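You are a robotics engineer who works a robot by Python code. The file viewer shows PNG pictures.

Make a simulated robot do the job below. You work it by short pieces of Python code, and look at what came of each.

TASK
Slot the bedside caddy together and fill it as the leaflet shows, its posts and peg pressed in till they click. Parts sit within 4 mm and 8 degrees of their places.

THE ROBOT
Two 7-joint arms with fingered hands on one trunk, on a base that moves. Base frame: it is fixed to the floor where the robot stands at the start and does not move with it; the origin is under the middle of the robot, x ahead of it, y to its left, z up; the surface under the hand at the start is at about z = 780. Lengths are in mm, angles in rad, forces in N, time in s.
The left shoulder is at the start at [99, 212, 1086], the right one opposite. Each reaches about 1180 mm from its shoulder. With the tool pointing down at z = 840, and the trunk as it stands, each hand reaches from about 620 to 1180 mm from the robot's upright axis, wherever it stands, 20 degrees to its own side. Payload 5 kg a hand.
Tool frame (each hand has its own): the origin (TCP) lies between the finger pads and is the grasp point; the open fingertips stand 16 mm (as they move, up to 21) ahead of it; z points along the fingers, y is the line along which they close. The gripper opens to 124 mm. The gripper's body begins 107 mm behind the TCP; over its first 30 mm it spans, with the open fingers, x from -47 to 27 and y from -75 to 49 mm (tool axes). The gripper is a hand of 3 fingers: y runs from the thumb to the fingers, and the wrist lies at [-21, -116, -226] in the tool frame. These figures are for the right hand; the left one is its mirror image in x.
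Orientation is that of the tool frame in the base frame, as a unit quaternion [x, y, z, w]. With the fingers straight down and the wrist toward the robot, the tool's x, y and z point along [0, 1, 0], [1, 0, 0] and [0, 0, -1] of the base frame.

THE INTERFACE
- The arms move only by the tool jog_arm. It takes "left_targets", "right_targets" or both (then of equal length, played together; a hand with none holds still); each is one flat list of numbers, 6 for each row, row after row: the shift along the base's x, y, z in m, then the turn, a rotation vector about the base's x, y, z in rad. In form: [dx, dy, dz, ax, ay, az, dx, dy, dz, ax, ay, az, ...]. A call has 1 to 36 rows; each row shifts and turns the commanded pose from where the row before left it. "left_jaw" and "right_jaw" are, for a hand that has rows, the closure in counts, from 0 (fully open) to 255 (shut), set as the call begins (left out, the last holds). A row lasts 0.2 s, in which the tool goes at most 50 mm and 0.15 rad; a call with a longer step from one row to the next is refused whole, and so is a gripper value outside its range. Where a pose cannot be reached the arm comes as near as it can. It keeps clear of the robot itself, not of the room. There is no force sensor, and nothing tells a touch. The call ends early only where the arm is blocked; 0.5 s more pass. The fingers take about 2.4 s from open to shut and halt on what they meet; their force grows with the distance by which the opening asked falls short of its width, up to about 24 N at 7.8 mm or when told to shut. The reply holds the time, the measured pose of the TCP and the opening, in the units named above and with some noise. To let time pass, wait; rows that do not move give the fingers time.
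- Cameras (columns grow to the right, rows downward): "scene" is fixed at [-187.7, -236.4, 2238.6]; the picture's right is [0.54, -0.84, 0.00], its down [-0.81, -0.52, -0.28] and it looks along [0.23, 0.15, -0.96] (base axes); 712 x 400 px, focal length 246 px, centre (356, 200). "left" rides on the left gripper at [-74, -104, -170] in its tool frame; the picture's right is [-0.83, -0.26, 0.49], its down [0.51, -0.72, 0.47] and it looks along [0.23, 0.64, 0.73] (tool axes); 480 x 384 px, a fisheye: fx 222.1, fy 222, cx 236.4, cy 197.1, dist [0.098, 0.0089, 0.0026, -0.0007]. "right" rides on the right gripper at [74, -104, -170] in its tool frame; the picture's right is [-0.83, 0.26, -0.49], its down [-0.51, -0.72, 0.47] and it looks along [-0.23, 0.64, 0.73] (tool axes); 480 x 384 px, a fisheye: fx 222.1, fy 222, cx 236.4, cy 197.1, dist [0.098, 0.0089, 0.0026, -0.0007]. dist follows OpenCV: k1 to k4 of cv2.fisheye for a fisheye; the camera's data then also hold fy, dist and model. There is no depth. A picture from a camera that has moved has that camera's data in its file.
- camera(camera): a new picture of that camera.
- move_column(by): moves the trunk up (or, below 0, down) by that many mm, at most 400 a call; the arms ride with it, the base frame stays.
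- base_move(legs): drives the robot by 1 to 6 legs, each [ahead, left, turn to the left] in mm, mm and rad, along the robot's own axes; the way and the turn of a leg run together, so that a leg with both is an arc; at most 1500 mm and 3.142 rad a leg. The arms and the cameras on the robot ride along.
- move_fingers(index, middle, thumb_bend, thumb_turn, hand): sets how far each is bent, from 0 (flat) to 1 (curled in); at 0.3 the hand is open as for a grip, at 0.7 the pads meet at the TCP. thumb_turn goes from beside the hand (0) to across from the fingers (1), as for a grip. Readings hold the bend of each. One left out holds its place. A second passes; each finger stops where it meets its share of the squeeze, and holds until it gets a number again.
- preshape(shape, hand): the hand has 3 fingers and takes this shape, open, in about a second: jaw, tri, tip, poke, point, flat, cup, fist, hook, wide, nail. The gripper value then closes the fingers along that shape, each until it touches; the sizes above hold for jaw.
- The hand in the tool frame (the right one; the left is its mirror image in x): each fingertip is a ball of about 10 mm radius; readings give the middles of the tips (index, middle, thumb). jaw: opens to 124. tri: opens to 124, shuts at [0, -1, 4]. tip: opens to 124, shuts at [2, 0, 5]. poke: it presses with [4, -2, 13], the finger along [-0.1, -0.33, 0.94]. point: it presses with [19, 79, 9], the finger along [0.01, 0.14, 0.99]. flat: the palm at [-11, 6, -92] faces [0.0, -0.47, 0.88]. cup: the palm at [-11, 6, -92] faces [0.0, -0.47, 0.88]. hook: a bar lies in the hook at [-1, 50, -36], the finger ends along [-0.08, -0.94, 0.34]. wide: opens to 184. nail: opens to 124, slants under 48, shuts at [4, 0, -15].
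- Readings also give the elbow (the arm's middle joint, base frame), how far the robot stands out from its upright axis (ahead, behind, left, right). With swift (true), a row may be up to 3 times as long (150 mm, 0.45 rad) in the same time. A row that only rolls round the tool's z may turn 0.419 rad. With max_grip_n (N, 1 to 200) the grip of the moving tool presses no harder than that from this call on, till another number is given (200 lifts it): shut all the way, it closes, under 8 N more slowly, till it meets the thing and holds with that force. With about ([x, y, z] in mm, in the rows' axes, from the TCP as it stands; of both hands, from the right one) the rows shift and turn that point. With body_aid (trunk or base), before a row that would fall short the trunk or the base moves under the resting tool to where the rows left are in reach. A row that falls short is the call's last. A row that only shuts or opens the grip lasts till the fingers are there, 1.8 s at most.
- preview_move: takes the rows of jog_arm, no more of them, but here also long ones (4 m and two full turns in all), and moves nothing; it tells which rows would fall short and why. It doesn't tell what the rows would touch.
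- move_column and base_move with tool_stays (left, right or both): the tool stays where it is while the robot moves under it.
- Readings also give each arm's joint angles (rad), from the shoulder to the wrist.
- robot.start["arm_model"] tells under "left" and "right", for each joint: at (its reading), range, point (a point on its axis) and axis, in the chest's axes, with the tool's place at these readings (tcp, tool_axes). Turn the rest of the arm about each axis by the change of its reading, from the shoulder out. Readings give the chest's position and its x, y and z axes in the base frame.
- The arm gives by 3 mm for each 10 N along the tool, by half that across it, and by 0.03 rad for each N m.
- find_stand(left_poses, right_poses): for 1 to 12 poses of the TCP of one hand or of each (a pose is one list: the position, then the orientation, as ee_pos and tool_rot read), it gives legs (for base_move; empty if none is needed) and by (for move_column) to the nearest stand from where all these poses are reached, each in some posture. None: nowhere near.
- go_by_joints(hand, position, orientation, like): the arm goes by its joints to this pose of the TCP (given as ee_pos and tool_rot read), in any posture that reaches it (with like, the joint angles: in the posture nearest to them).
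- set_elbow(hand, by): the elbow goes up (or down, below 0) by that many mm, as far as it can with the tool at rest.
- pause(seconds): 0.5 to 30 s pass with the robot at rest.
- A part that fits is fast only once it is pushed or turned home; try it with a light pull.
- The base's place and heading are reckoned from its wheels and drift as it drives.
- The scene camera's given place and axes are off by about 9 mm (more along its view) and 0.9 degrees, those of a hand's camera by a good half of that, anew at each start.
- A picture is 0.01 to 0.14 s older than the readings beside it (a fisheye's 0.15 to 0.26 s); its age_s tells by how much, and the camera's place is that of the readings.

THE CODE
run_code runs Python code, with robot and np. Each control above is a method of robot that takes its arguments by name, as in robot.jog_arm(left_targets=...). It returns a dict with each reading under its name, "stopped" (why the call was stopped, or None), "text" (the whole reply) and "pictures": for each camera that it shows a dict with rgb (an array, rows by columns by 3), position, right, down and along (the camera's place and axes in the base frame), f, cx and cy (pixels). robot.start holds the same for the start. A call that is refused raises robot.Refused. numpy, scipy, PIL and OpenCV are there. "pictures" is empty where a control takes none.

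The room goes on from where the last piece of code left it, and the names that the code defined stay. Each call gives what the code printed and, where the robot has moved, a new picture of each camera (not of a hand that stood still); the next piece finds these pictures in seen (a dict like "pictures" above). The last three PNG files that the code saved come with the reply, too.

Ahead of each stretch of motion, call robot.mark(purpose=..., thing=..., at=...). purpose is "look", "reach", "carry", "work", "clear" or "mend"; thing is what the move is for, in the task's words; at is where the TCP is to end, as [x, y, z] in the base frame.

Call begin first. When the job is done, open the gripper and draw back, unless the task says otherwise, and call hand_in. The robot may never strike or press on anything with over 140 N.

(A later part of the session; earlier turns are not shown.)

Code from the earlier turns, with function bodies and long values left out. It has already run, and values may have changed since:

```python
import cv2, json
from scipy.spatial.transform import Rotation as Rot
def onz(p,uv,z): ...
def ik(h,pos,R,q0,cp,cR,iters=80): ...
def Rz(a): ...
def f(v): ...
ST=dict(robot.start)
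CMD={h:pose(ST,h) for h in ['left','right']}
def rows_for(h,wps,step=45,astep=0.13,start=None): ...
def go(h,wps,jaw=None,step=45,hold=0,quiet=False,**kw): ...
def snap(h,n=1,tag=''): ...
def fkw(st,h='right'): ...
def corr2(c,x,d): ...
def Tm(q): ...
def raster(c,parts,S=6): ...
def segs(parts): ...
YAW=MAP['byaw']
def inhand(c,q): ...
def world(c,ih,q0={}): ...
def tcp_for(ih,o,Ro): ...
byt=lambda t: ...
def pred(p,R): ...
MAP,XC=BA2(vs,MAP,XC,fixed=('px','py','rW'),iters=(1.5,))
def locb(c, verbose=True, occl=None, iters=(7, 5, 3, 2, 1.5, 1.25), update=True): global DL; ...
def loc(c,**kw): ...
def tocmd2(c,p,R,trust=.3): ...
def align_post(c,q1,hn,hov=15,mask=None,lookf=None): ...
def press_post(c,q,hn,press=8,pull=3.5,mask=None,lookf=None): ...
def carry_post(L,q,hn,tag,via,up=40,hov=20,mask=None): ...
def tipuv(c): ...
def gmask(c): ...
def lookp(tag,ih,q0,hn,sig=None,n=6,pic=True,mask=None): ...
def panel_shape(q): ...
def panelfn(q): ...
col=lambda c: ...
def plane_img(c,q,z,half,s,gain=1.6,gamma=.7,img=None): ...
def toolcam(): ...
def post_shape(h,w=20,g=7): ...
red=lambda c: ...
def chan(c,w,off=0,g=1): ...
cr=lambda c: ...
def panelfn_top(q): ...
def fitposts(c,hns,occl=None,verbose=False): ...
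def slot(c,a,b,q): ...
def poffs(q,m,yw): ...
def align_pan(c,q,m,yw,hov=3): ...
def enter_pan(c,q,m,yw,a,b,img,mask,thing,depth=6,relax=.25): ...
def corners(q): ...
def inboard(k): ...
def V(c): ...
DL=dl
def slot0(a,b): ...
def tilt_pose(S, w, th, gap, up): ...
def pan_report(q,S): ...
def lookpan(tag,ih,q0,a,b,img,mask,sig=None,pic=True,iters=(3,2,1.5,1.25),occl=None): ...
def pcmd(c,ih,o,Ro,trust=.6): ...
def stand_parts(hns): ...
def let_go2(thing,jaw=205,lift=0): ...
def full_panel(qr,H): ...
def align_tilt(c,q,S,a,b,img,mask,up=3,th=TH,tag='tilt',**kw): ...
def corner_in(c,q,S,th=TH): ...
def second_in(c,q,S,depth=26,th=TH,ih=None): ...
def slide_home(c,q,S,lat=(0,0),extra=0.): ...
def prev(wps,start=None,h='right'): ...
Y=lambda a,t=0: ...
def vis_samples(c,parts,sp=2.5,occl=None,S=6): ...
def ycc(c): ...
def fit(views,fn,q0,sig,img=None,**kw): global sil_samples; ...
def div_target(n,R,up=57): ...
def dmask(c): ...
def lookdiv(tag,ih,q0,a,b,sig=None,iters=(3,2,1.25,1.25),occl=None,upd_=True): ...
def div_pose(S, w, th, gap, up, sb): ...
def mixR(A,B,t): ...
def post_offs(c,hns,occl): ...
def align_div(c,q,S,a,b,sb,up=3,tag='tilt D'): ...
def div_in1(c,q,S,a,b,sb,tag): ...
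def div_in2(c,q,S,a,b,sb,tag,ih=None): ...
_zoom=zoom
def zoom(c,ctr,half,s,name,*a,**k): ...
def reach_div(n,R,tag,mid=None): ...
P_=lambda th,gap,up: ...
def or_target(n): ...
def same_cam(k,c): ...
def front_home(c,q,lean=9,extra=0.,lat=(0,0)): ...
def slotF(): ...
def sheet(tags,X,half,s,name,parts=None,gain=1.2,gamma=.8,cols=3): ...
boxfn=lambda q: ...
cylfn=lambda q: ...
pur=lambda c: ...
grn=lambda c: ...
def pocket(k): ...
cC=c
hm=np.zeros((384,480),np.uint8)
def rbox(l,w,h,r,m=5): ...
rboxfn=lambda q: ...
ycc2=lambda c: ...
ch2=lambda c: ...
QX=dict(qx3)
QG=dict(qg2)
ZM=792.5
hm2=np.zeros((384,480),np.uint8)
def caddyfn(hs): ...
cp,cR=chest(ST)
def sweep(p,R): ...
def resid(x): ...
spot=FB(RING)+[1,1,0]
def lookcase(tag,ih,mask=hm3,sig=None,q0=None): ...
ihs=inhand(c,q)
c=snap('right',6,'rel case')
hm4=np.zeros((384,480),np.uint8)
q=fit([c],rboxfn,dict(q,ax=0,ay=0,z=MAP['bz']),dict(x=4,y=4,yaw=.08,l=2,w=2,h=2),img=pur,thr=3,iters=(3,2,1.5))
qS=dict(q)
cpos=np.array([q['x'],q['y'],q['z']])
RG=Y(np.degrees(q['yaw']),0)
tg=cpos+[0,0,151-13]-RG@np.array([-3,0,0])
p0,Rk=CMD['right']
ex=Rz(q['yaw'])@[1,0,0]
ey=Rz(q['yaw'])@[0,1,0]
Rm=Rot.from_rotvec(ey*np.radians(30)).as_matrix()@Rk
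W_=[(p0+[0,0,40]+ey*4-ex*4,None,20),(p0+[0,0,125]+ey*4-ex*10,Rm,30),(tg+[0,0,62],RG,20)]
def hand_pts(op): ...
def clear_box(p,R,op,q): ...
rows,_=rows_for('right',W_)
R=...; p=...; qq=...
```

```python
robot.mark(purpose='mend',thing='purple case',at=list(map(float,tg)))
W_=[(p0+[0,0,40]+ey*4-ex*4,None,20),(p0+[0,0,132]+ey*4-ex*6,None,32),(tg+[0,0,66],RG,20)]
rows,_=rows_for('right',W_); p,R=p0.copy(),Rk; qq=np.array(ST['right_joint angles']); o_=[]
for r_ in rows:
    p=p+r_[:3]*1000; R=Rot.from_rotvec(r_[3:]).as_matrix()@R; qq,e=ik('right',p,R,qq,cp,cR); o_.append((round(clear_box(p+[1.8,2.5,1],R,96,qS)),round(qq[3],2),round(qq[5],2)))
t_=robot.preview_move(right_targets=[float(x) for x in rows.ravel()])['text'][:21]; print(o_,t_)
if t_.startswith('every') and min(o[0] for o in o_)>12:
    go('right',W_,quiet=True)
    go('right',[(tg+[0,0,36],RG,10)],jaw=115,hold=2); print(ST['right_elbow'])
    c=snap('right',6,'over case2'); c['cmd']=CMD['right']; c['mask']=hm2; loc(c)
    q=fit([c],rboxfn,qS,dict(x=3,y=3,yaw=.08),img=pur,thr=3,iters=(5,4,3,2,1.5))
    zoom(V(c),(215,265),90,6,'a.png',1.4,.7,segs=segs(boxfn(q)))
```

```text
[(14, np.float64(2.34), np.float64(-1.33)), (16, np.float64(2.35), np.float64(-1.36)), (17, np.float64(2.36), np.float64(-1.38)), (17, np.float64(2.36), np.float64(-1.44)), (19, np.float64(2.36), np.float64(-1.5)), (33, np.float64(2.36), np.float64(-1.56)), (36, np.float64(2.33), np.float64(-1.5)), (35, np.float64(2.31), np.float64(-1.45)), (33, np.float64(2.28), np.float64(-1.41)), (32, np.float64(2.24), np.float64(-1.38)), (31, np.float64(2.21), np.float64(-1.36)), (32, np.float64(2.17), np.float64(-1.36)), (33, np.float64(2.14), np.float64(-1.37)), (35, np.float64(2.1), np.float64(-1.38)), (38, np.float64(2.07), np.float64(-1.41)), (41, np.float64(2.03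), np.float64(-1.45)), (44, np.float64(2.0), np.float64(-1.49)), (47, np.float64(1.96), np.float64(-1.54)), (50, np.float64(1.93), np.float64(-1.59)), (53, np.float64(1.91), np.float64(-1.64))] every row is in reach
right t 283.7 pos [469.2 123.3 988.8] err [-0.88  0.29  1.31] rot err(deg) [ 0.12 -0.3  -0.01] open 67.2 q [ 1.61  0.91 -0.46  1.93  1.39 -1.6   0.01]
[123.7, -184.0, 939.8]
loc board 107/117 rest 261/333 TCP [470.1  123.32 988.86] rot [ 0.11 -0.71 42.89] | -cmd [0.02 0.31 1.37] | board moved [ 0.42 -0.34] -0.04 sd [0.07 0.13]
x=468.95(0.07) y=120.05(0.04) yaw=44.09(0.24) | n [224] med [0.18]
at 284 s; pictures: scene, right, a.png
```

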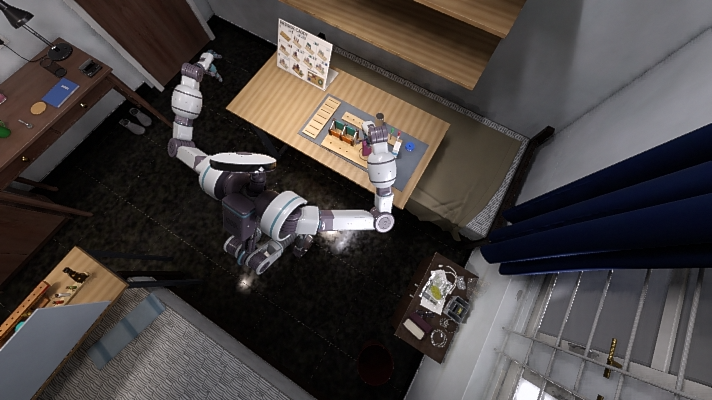

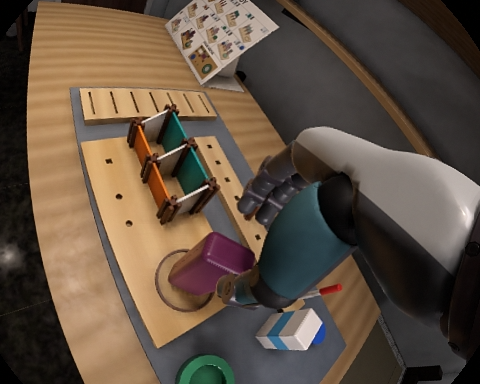

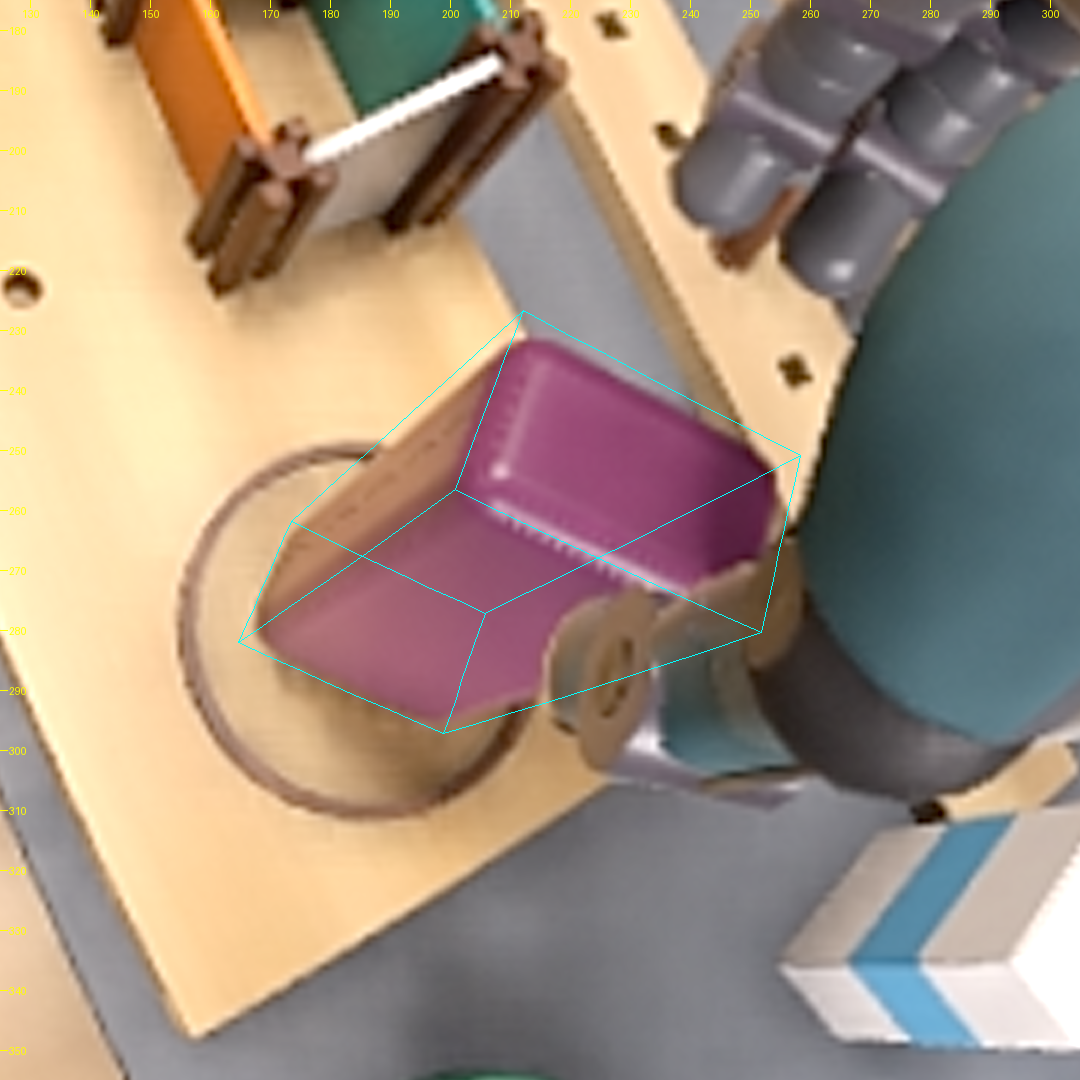

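```python
locb(c,update=True,verbose=False)
q=fit([c,byt('rel case')],rboxfn,q,dict(x=3,y=3,yaw=.08,l=2,w=2,h=3,r=1),img=pur,thr=3,iters=(3,2,1.5)); qS=dict(q)
def home_panels():
    out=[]
    for a,b,w,hl,hr in (('h11','h12',70.8,85,85),('h12','h13',70.8,85,85),('h21','h22',70.8,55,55),('h22','h23',70.8,55,55),('h21','h11',46.8,55,85),('h22','h12',46.8,55,85),('h23','h13',46.8,55,85)):
        S=slot0(a,b); out.append(dict(x=S['m'][0],y=S['m'][1],z=MAP['bz'],yaw=S['yaw'],ax=0,ay=0,t=4,w=w,hl=hl,hr=hr))
    return out
zoom(V(c),(175,162),62,9,'a.png',1.3,.75,segs=sum([segs(panelfn(k)) for k in home_panels()],[]))
```

```text
x=468.29(0.12) y=120.57(0.03) yaw=42.66(0.19) l=32.55(0.33) w=54.51(0.30) h=151.25(0.13) r=1.13(0.45) | n [345, 147] med [0.16, 0.16]
at 284 s; pictures: a.png
```

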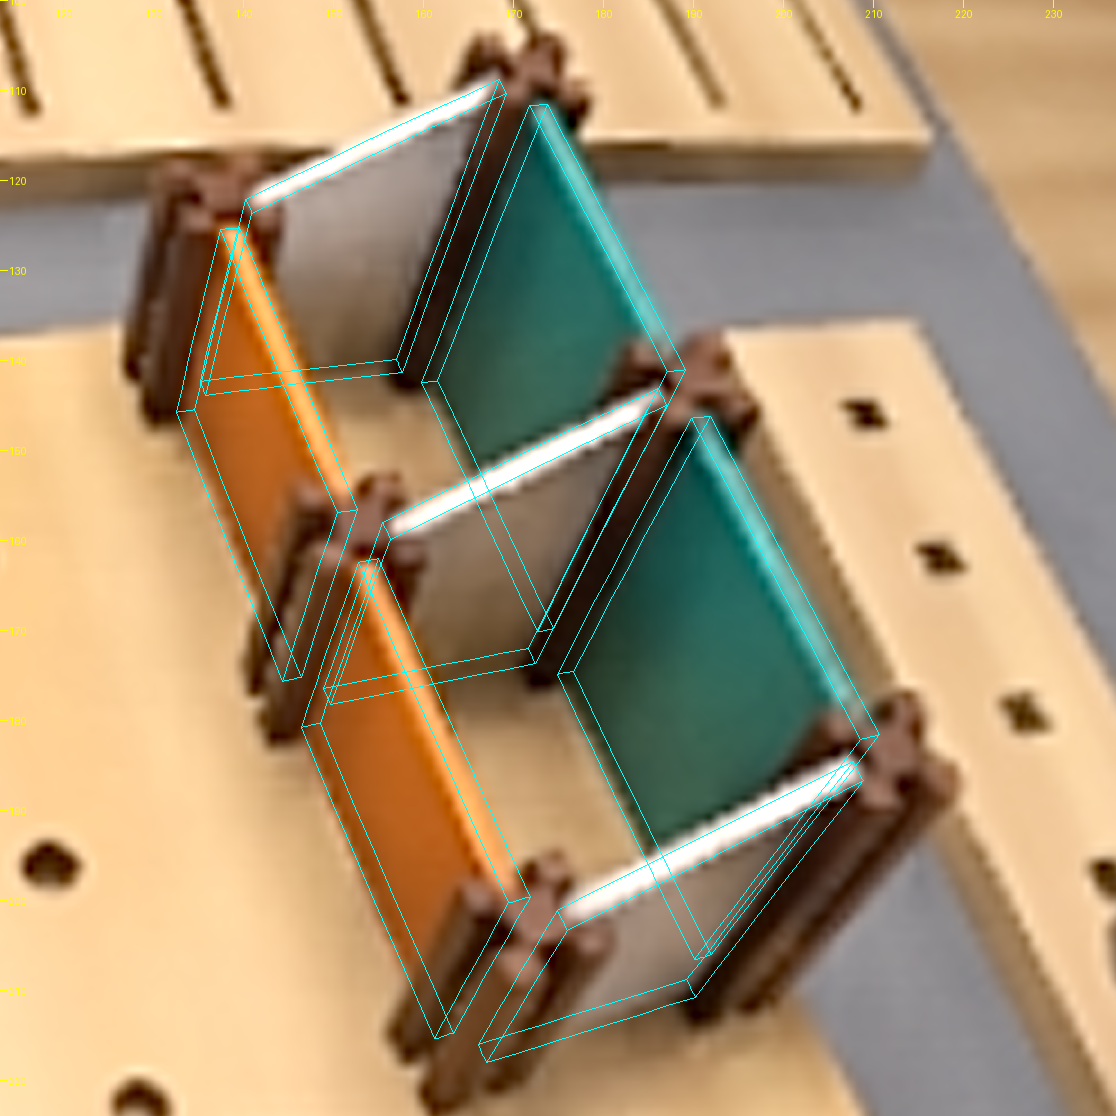

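```python
q=fit([c,byt('rel case')],rboxfn,dict(q,r=6,l=35,w=58),dict(x=3,y=3,yaw=.08,l=2,w=2,h=3),img=pur,thr=3,iters=(3,2,1.5)); qS=dict(q); QS={k:q[k] for k in 'lwhr'}
cpos=np.array([q['x'],q['y'],q['z']]); RG=Y(np.degrees(q['yaw']),0); tg=cpos+[0,0,q['h']-16]-RG@np.array([-2.5,-2.5,0])
pc,Rk=tocmd2(c,tg,RG,trust=.8)
go('right',[(pc+[0,0,24],Rk,12),(pc,Rk,12)],hold=1,quiet=True)
go('right',[],jaw=255,hold=1,max_grip_n=18); print(ST['right_fingertips'])
c=snap('right',6,'grip case2'); c['cmd']=CMD['right']
hm5=np.zeros((384,480),np.uint8); cv2.fillPoly(hm5,[np.array([(232,215),(268,152),(298,135),(320,122),(480,150),(480,370),(420,335),(355,255),(335,270),(302,295),(262,296),(228,290),(217,278),(218,260),(250,250),(256,235),(240,230)],np.int32)],1)
c['mask']=hm5; loc(c); q=fit([c],rboxfn,qS,dict(x=1.5,y=1.5,z=.3,yaw=.08,ax=.04,ay=.04),img=pur,thr=3,iters=(4,3,2,1.5)); ihs=inhand(c,q); print(ihs)
zoom(V(c),(220,255),70,7.6,'a.png',1.4,.7,segs=segs(boxfn(q)))
```

```text
x=468.92(0.13) y=120.57(0.04) yaw=42.81(0.21) l=35.72(0.12) w=57.51(0.12) h=152.32(0.10) | n [219, 132] med [0.16, 0.12]
right t 286.9 pos [469.  124.6 947.5] err [-0.12  0.75 -1.27] rot err(deg) [ 0.24 -0.3   0.07] open 32.0 q [ 1.54  0.92 -0.47  1.95  1.36 -1.55 -0.  ]
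[[8.3, 20.6, 5.7], [-14.9, 23.2, 5.5], [0.3, -29.3, 2.8]]
loc board 109/123 rest 236/279 TCP [468.94 124.16 947.86] rot [ 0.06  0.   42.87] | -cmd [-0.18  0.31 -0.92] | board moved [-0.05 -0.11] -0.02 sd [0.07 0.14]
x=468.50(0.15) y=120.06(0.08) z=813.54(0.29) yaw=43.29(0.28) ax=0.94(0.13) ay=-0.92(0.35) | n [179] med [0.1]
(array([ -2.82,  -3.15, 134.31]), array([[ 0.01,  1.  , -0.  ],
       [ 1.  , -0.01, -0.02],
       [-0.02, -0.  , -1.  ]]))
at 287 s; pictures: scene, right, a.png
```

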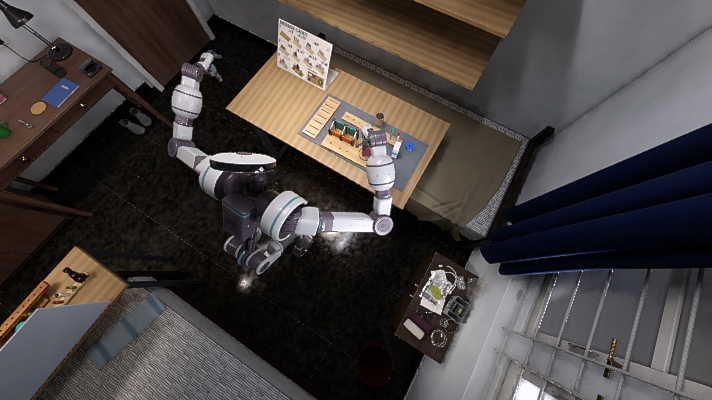

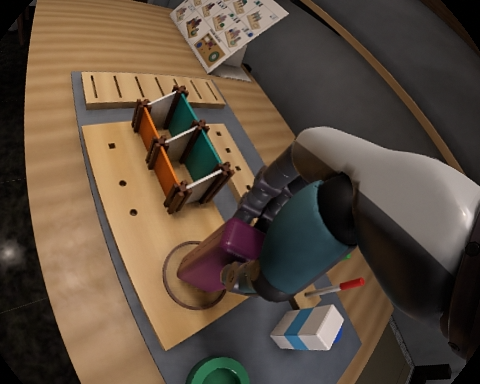

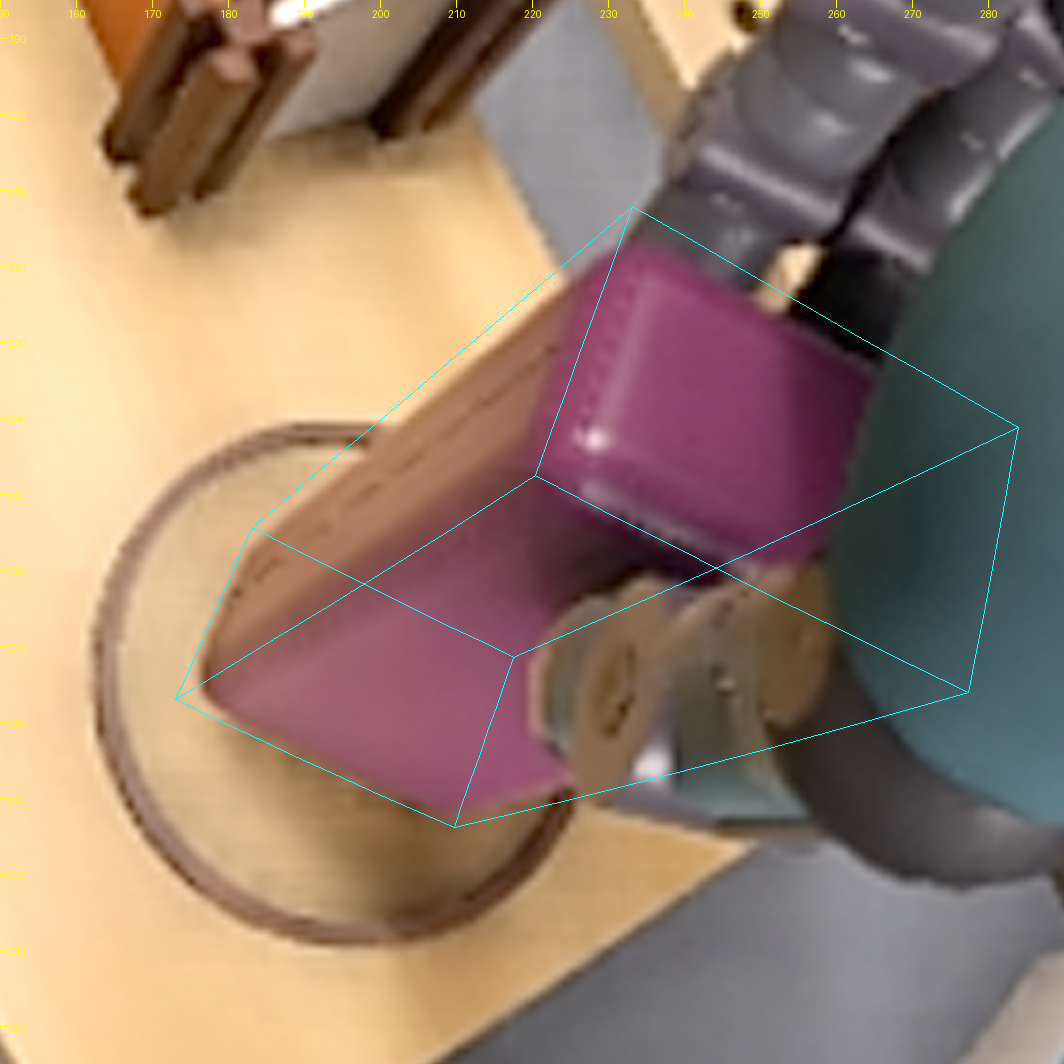

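```python
pk=pocket('R'); pT,RT=tcp_for(ihs,pk+[-1.5,0,101],Rz(YAW)); pc,Rc_=pred(pT,RT); pc=pT*.5+pc*.5; print(pT,pc)
robot.mark(purpose='carry',thing='purple case',at=list(map(float,pT-[0,0,101])))
p0,Rk=CMD['right']
go('right',[(p0+[0,0,16],None,8),(p0+[0,6,80],mixR(Rk,Rc_,.2),30),(np.r_[p0[:2]+(pc-p0)[:2]*.25,pc[2]+9],mixR(Rk,Rc_,.5),30),(pc+[0,-6,8],Rc_,30),(pc,Rc_,5)],hold=2); print(ST['right_elbow'])
def lookitem(tag,ih,Q,fn,img,mask,place_,sig=None,update=True,iters=(5,4,3,2,1.5),occl=None,ctr=(205,255),half=70):
    c=snap('right',6,tag); c['cmd']=CMD['right']
    c['mask']=mask; q0=None
    try:
        v0=corr2(c,XC,DL); c['d']=DL.copy(); q0=world(c,ih,Q); m=cv2.dilate(raster(V(c),fn(q0),1),np.ones((9,9),np.uint8)); c['mask']=np.maximum(mask,m)
    except Exception as e: print(e)
    locb(c,iters=(4,3,2,1.5,1.25),update=update); c['mask']=mask
    q=fit([c],fn,world(c,ih,Q),sig or dict(x=3,y=3,z=.5,yaw=.08,ax=.05,ay=.05),img=img,thr=3,iters=iters,occl=occl)
    print('  in hand',inhand(c,q)[0],'| vs place',Rz(-YAW)@(np.array([q['x'],q['y'],q['z']])-place_()),'yaw',round(np.degrees(q.get('yaw',0)-YAW),1),ST['right_fingertips'])
    zoom(V(c),ctr,half,540/half,'a.png',1.4,.7,segs=segs((boxfn if fn is rboxfn else fn)(q))); return c,q
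c,q=lookitem('hover case2',ihs,QS,rboxfn,pur,hm5,lambda:pocket('R'))
```

```text
[ 503.87  274.41 1048.69] [ 503.88  274.27 1048.76]
right t 290.1 pos [ 503.1  274.2 1049.9] err [-0.78 -0.07  1.14] rot err(deg) [ 0.   -0.48  0.28] open 28.6 q [ 2.08  0.7  -0.97  1.94  1.08 -1.78  0.96]
[233.1, -102.4, 1051.5]
loc board 111/123 rest 243/287 TCP [ 504.42  273.16 1049.19] rot [-0.14  0.81  3.14] | -cmd [ 0.55 -1.11  0.44] | board moved [-0.4   0.48] 0.0 sd [0.11 0.1 ]
x=499.30(0.18) y=269.77(0.12) z=915.11(0.46) yaw=4.62(0.28) ax=0.03(0.17) ay=0.45(0.41) | n [177] med [0.12]
  in hand [ -2.84  -3.4  134.15] | vs place [  0.25  -1.96 101.62] yaw 1.2 [[8.3, 20.6, 5.7], [-16.6, 22.3, 5.4], [-0.3, -28.6, 2.9]]
at 290 s; pictures: scene, right, a.png
```

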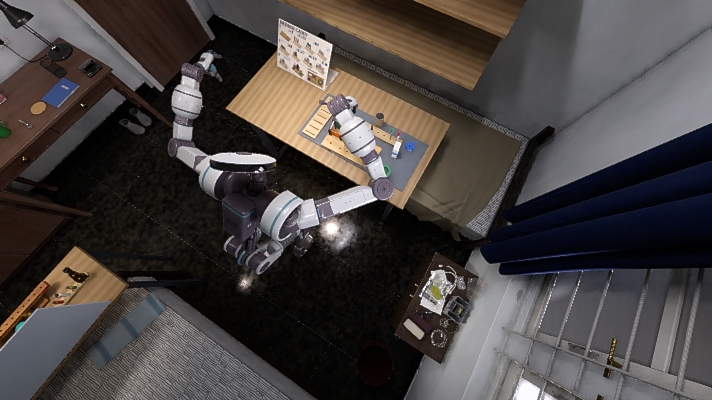

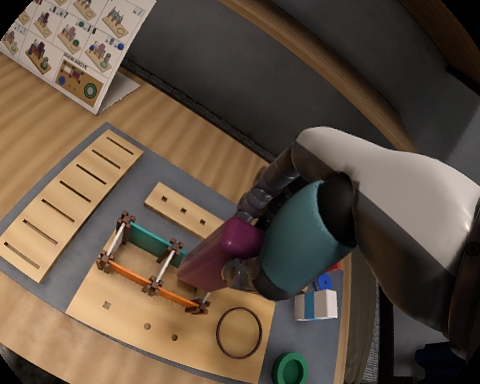

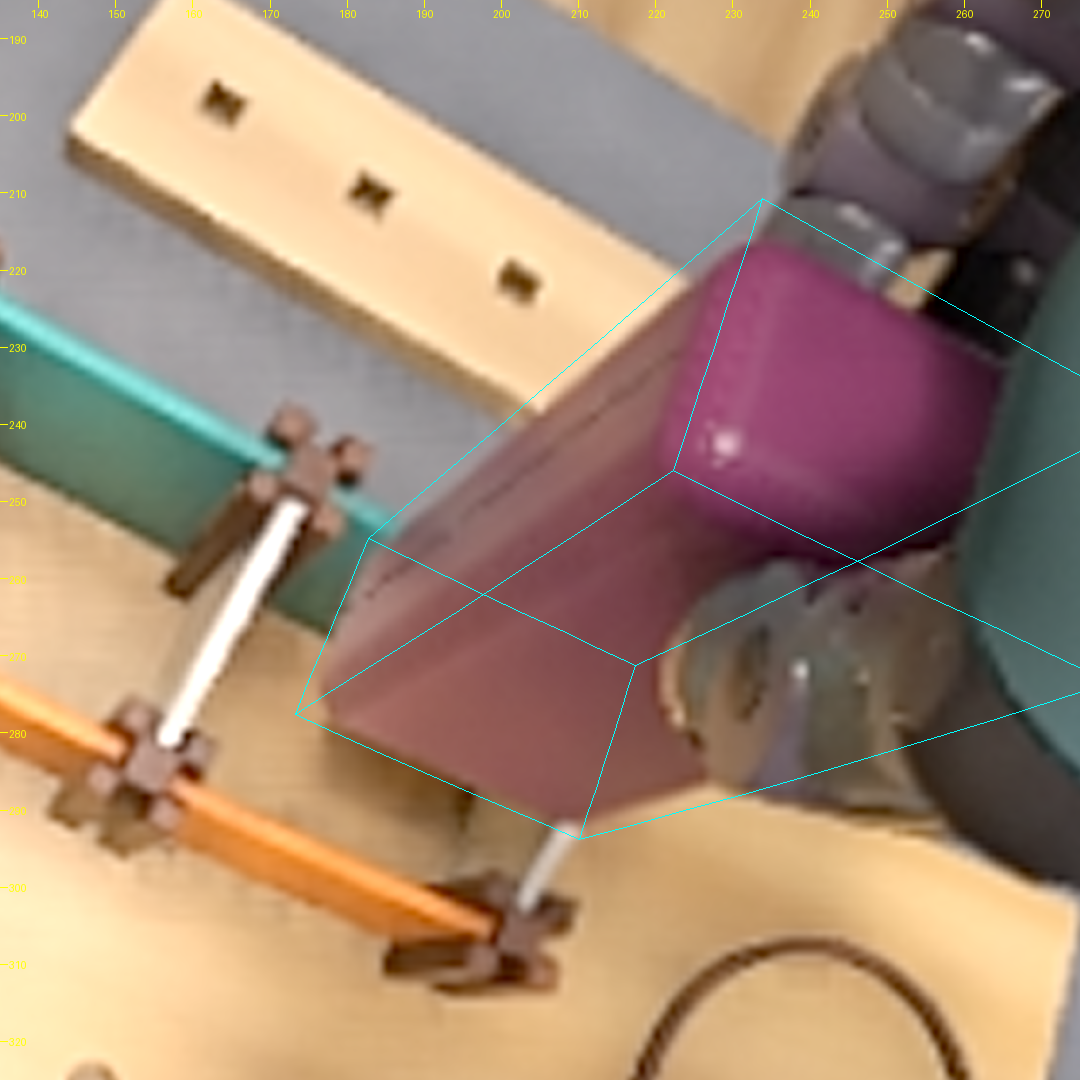

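```python
ihs=inhand(c,q); pk=pocket('R'); P_=lambda d:pcmd(c,ihs,pk+Rz(YAW)@np.array(d,float),Rz(YAW),trust=.8)
go('right',[(*P_([-2.5,0,94]),4),(*P_([-2,0,82]),4),(*P_([0,0,68]),5)],hold=1); print(ST['right_elbow'])
c,q=lookitem('in case2',ihs,QS,rboxfn,pur,hm5,lambda:pocket('R'),occl=stand_parts(['h22','h23','h12']))
```

```text
right t 292.4 pos [ 503.5  275.8 1014.7] err [ 0.79 -0.16 -0.62] rot err(deg) [ 0.19 -0.03  0.33] open 28.6 q [ 2.03  0.72 -1.    1.97  1.04 -1.75  1.01]
[228.8, -106.9, 1038.8]
loc board 104/114 rest 243/282 TCP [ 503.46  275.61 1018.08] rot [-0.02  0.78  1.95] | -cmd [ 0.75 -0.35  2.77] | board moved [ 0.   -0.05] 0.02 sd [0.1  0.09]
x=498.33(0.18) y=272.68(0.11) z=884.47(0.47) yaw=3.26(0.28) ax=-0.07(0.20) ay=-0.11(0.47) | n [201] med [0.15]
  in hand [ -2.74  -3.42 133.67] | vs place [-0.53  1.04 70.98] yaw -0.2 [[8.3, 20.6, 5.7], [-16.6, 22.3, 5.4], [-0.3, -28.6, 2.9]]
at 292 s; pictures: scene, right, a.png
```

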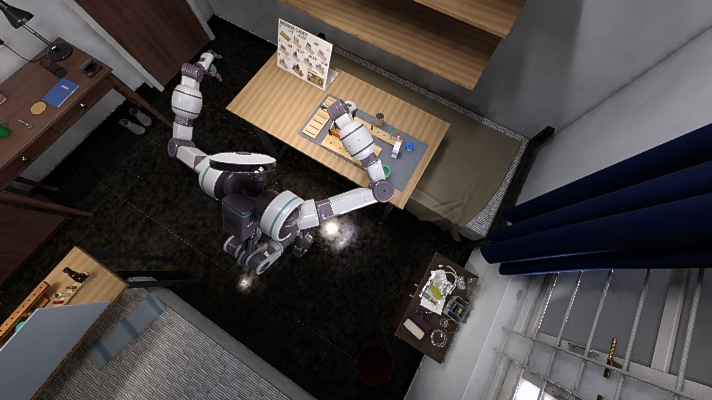

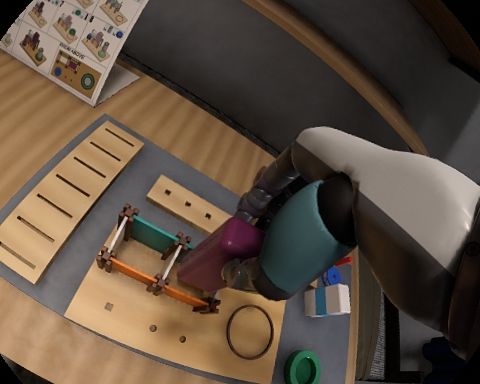

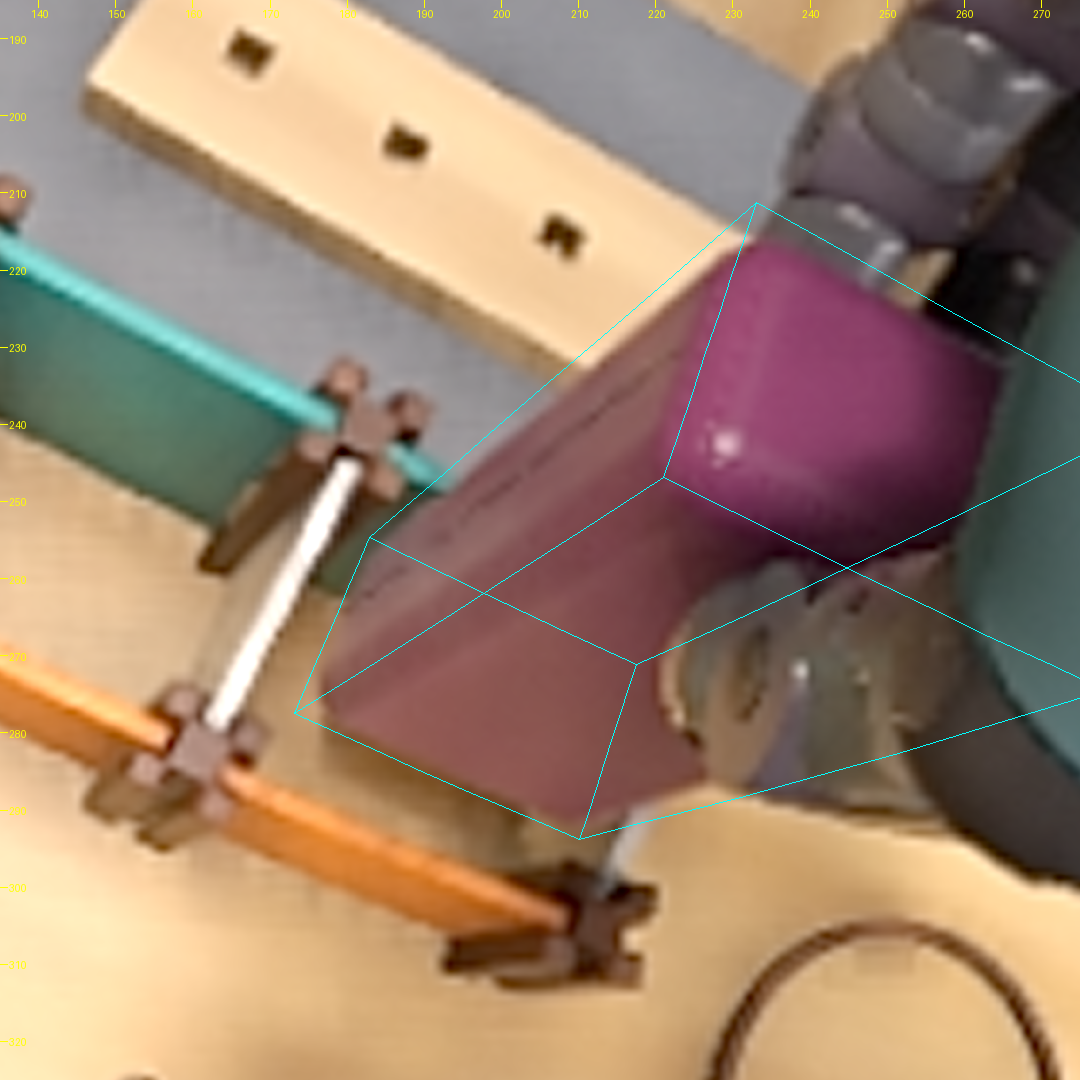

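```python
P_=lambda d:pcmd(c,ihs,pk+Rz(YAW)@np.array(d,float),Rz(YAW),trust=.7)
go('right',[(*P_([.5,0,52]),6),(*P_([0,0,8]),12),(*P_([0,0,0]),4)],hold=1); print(ST['right_elbow'])
c=snap('right',6,'home case2'); c['cmd']=CMD['right']; c['mask']=hm5; locb(c,iters=(4,3,2,1.5,1.25),update=False)
q=world(c,ihs,QS); print(Rz(-YAW)@(np.array([q['x'],q['y'],q['z']])-pocket('R')),np.degrees([q['yaw']-YAW,q['ax'],q['ay']]))
zoom(V(c),(205,255),70,7.6,'a.png',1.4,.7,segs=segs(boxfn(q)))
```

```text
right t 294.5 pos [502.7 275.  947.4] err [ 0.03 -0.31  1.64] rot err(deg) [ 0.11 -0.34  0.31] open 28.6 q [ 1.94  0.75 -1.04  2.02  0.95 -1.67  1.03]
[215.1, -122.8, 1006.6]
loc board 93/105 rest 214/253 TCP [504.56 273.72 947.89] rot [-0.16  0.28  2.04] | -cmd [ 1.89 -1.59  2.13] | board moved [ 0.8  -0.19] 0.13 sd [0.13 0.09]
[ 1.61 -1.38  0.28] [ 0.07  0.03 -0.08]
at 295 s; pictures: scene, right, a.png
```

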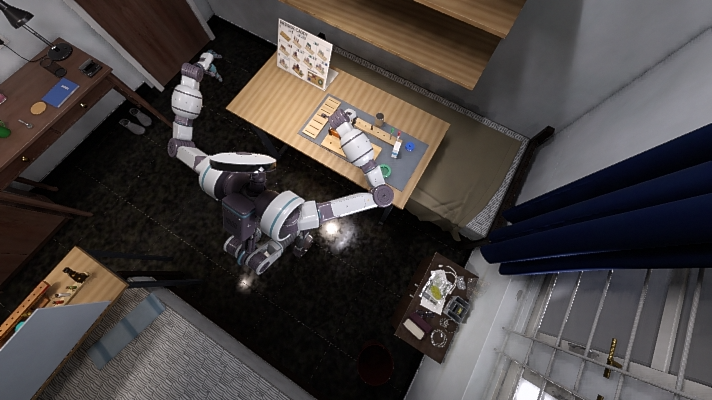

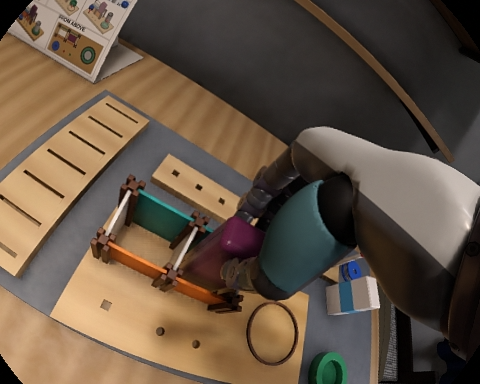

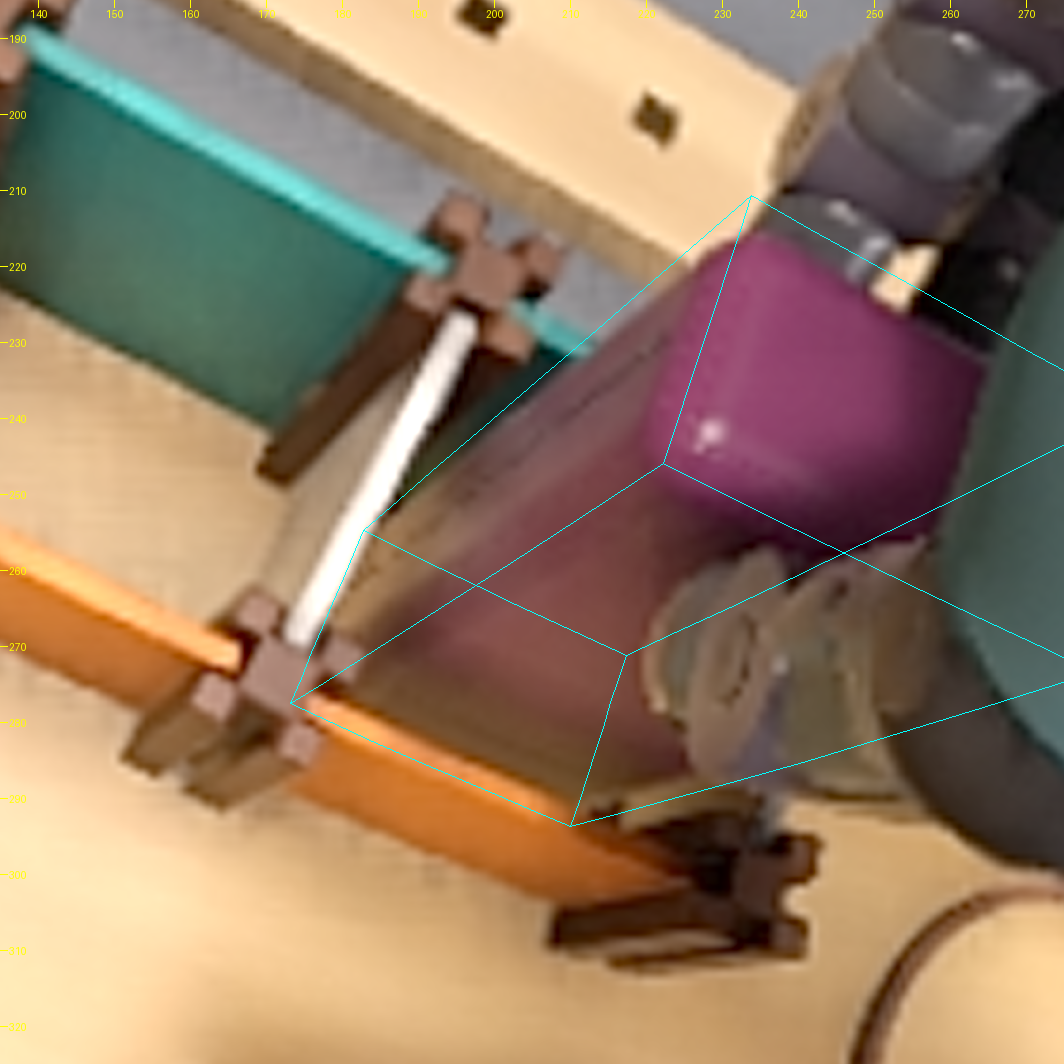

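```python
for t in ('at case','grip case'): byt(t)['mask']=hm
nv=[byt(t) for t in ['over case','at case','over case2','grip case2','hover case2','in case2','home case2']]
for k in nv[2:]: k['mask']=np.maximum(hm2,hm5)
QX=fit(nv,rboxfn,dict(QX,r=1.5),dict(x=3,y=3,z=2,yaw=.05,l=3,w=3,h=4),img=ycc2,thr=4,iters=(3,2,1.5)); print('top',QX['z']+QX['h'])
QG=fit(nv+[byt('hover O2'),byt('tilt O2')],cylfn,QG,dict(x=3,y=3,z=2,r=2,h=3),img=grn,thr=3,iters=(3,2,1.5))
blu=lambda c:-(c['f32'][...,2]-(c['f32'][...,0]+c['f32'][...,1])/2)
print(onz(V(cC),np.array([51,243.]),815))
QP=fit(nv[:2]+[byt('hover T1')],cylfn,dict(x=684,y=-88,z=ZM,r=29,h=22),dict(x=8,y=8,r=4,h=8),img=blu,thr=4,iters=(8,6,4,3,2,1.5))
sheet(nv[:4]+[nv[6],byt('hover T1')],[620,-50,830],75,3.4,'a.png',boxfn(QX)+cylfn(QP))
```

```text
x=579.89(0.02) y=-30.02(0.02) z=792.39(0.08) yaw=13.46(0.04) l=58.55(0.04) w=33.79(0.05) h=103.56(0.08) | n [253, 138, 634, 613, 478, 515, 552] med [0.28, 0.5, 0.12, 0.13, 0.16, 0.2, 0.32]
top 895.9457692539636
x=429.69(0.05) y=-35.90(0.04) z=792.81(0.10) r=43.84(0.05) h=20.27(0.15) | n [52, 47, 67, 63, 89, 91, 75, 140, 96] med [0.41, 0.13, 0.15, 0.16, 0.26, 0.23, 0.2, 0.18, 0.09]
[669.79 -89.65 815.  ]
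x=672.49(0.10) y=-89.61(0.05) r=28.08(0.05) h=18.29(0.26) | n [78, 71, 48] med [0.15, 0.17, 0.2]
at 295 s; pictures: a.png
```

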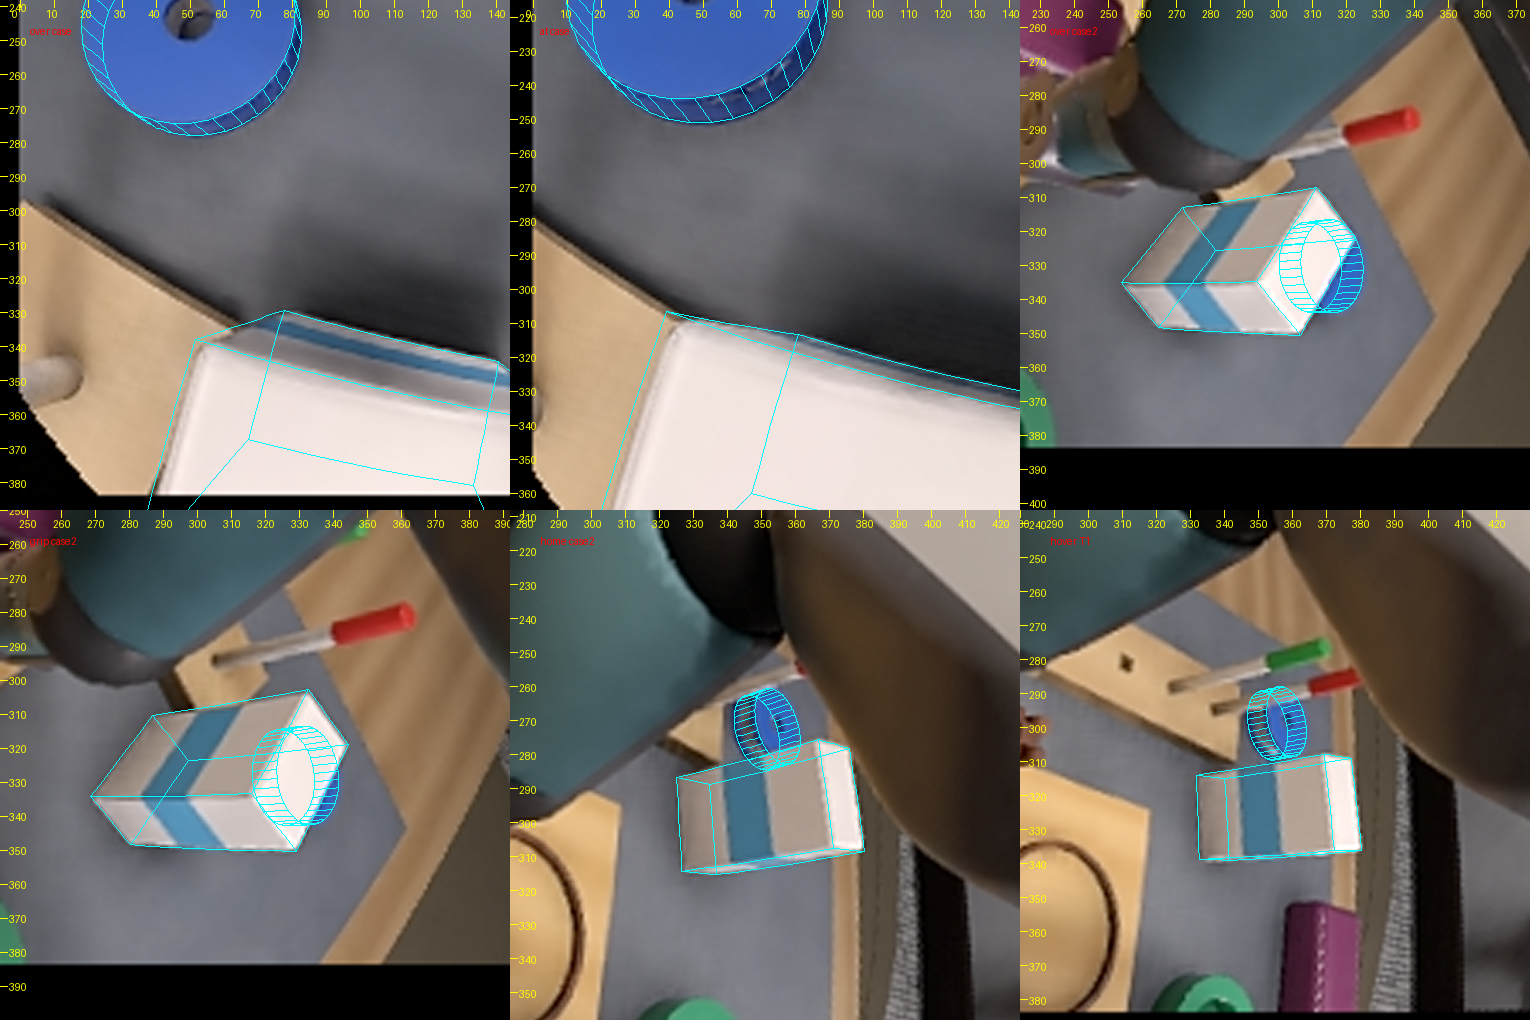

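```python
RX=Y(np.degrees(QX['yaw'])+90,0); topx=QX['z']+QX['h']; tb=np.array([QX['x'],QX['y'],topx-3.5])-RX@np.array([-2.5,-2.5,0])
p0,Rk=CMD['right']
W_=[(p0+[-1.5,0,20],None,10),(p0+[-2,0,52],None,25),(tb+(p0-tb)*[.1,.1,0]+[0,0,80],RX),(tb+[0,0,38],RX,20)]
rows,_=rows_for('right',W_); p,R=p0.copy(),Rk; qq=np.array(ST['right_joint angles']); o_=[]; qcs=dict(QS,x=pk[0]+1.6,y=pk[1]-1.4,z=MAP['bz'],yaw=YAW)
for r_ in rows:
    p=p+r_[:3]*1000; R=Rot.from_rotvec(r_[3:]).as_matrix()@R; qq,e=ik('right',p,R,qq,cp,cR); o_.append((round(clear_box(p,R,66,qcs)),float(round(qq[3],2)),float(round(qq[5],2))))
t_=robot.preview_move(right_targets=[float(x) for x in rows.ravel()])['text'][:21]; print(o_,t_)
if t_.startswith('every') and min(o[0] for o in o_)>8:
    let_go2('purple case',120)
    robot.mark(purpose='reach',thing='box',at=list(map(float,tb)))
    go('right',W_,hold=2); print(ST['right_elbow'],ST['right_fingertips'])
    c=snap('right',6,'over box'); c['cmd']=CMD['right']; c['mask']=hm2; loc(c)
    q=fit([c],rboxfn,QX,dict(x=3,y=3,yaw=.08,h=2),img=ycc2,thr=3,iters=(4,3,2,1.5))
    zoom(V(c),(205,265),90,6,'a.png',1.2,.8,segs=segs(boxfn(q)))
```

```text
[(12, 2.02, -1.68), (13, 2.01, -1.69), (13, 2.01, -1.7), (17, 2.0, -1.72), (27, 2.0, -1.74), (23, 1.98, -1.64), (23, 1.96, -1.56), (28, 1.92, -1.49), (31, 1.88, -1.44), (39, 1.83, -1.41), (51, 1.77, -1.4), (64, 1.7, -1.42), (79, 1.63, -1.45), (96, 1.55, -1.51), (113, 1.46, -1.58), (132, 1.37, -1.66), (150, 1.28, -1.75), (170, 1.18, -1.84), (190, 1.07, -1.94), (197, 1.06, -1.93), (206, 1.03, -1.93), (216, 1.01, -1.92)] every row is in reach
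right t 301.1 pos [576.3 -28.1 931.2] err [-0.57  0.07  0.75] rot err(deg) [0.2  0.25 0.09] open 65.5 q [ 1.99  0.8  -0.92  1.    1.85 -1.92 -1.49]
[201.8, -142.3, 1034.2] [[9.6, 42.6, 4.4], [-16.0, 41.9, 5.3], [0.1, -43.8, 3.7]]
loc board 38/48 rest 1/1 TCP [576.43 -27.6  931.27] rot [  0.43  -0.11 103.08] | -cmd [-0.44  0.57  0.82] | board moved [-6.41 -0.39] 4.43 sd [1.9  4.99]
x=579.89(3.00) y=-30.02(3.00) yaw=13.46(4.58) h=103.56(2.00) | n [] med []
at 301 s; pictures: scene, right, a.png
```

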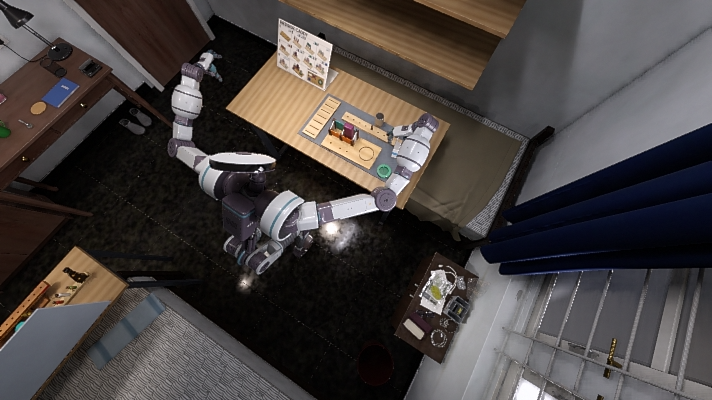

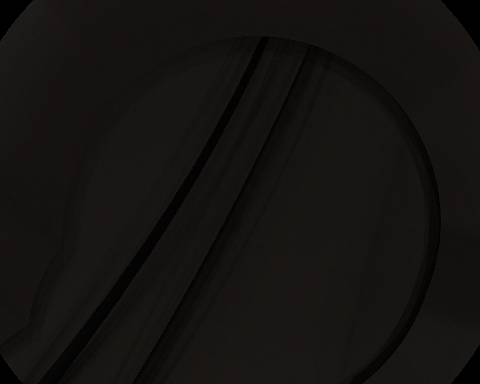

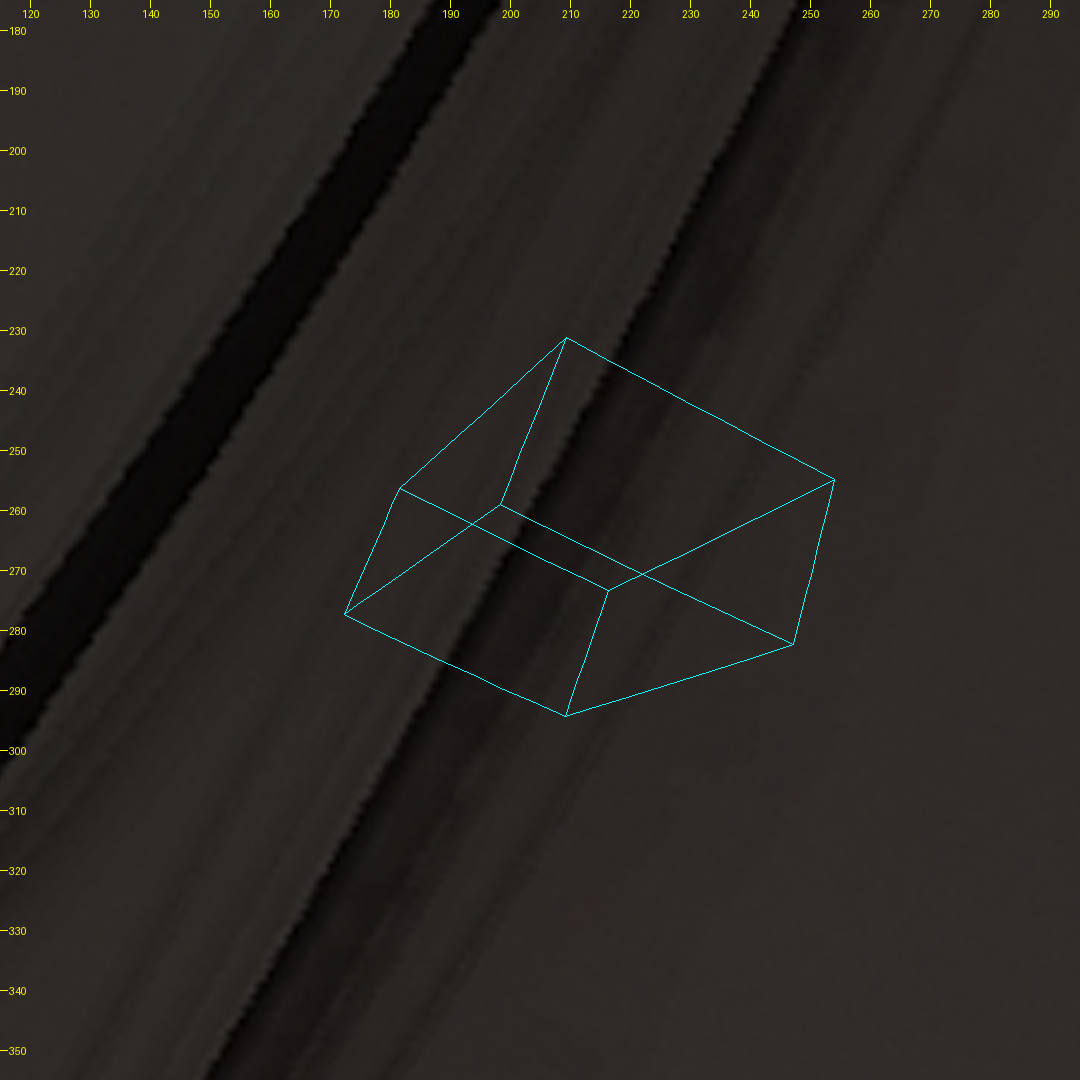

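```python
DL=byt('home case2')['d'].copy()
tb2=tb+[0.5,0,-1]; go('right',[(tb2+[0,0,16],RX,8),(tb2,RX,6)],hold=2); print(ST['right_elbow'])
c=snap('right',4,'at box'); c['cmd']=CMD['right']; c['mask']=hm2; print(c['f32'].mean())
sc=snap('scene',8,'sc box'); _zoom(sc,(398,140),35,14,'a.png',1.1,.8); print(fkw(ST)[0])
```

```text
right t 302.8 pos [576.  -29.1 891.4] err [-1.37 -0.93 -0.05] rot err(deg) [0.2  0.25 0.09] open 65.5 q [ 1.95  0.81 -0.95  1.01  1.86 -1.87 -1.52]
[192.7, -146.0, 1013.5]
18.759096
[576.16 -28.75 890.65]
at 303 s; pictures: scene, right, a.png
```

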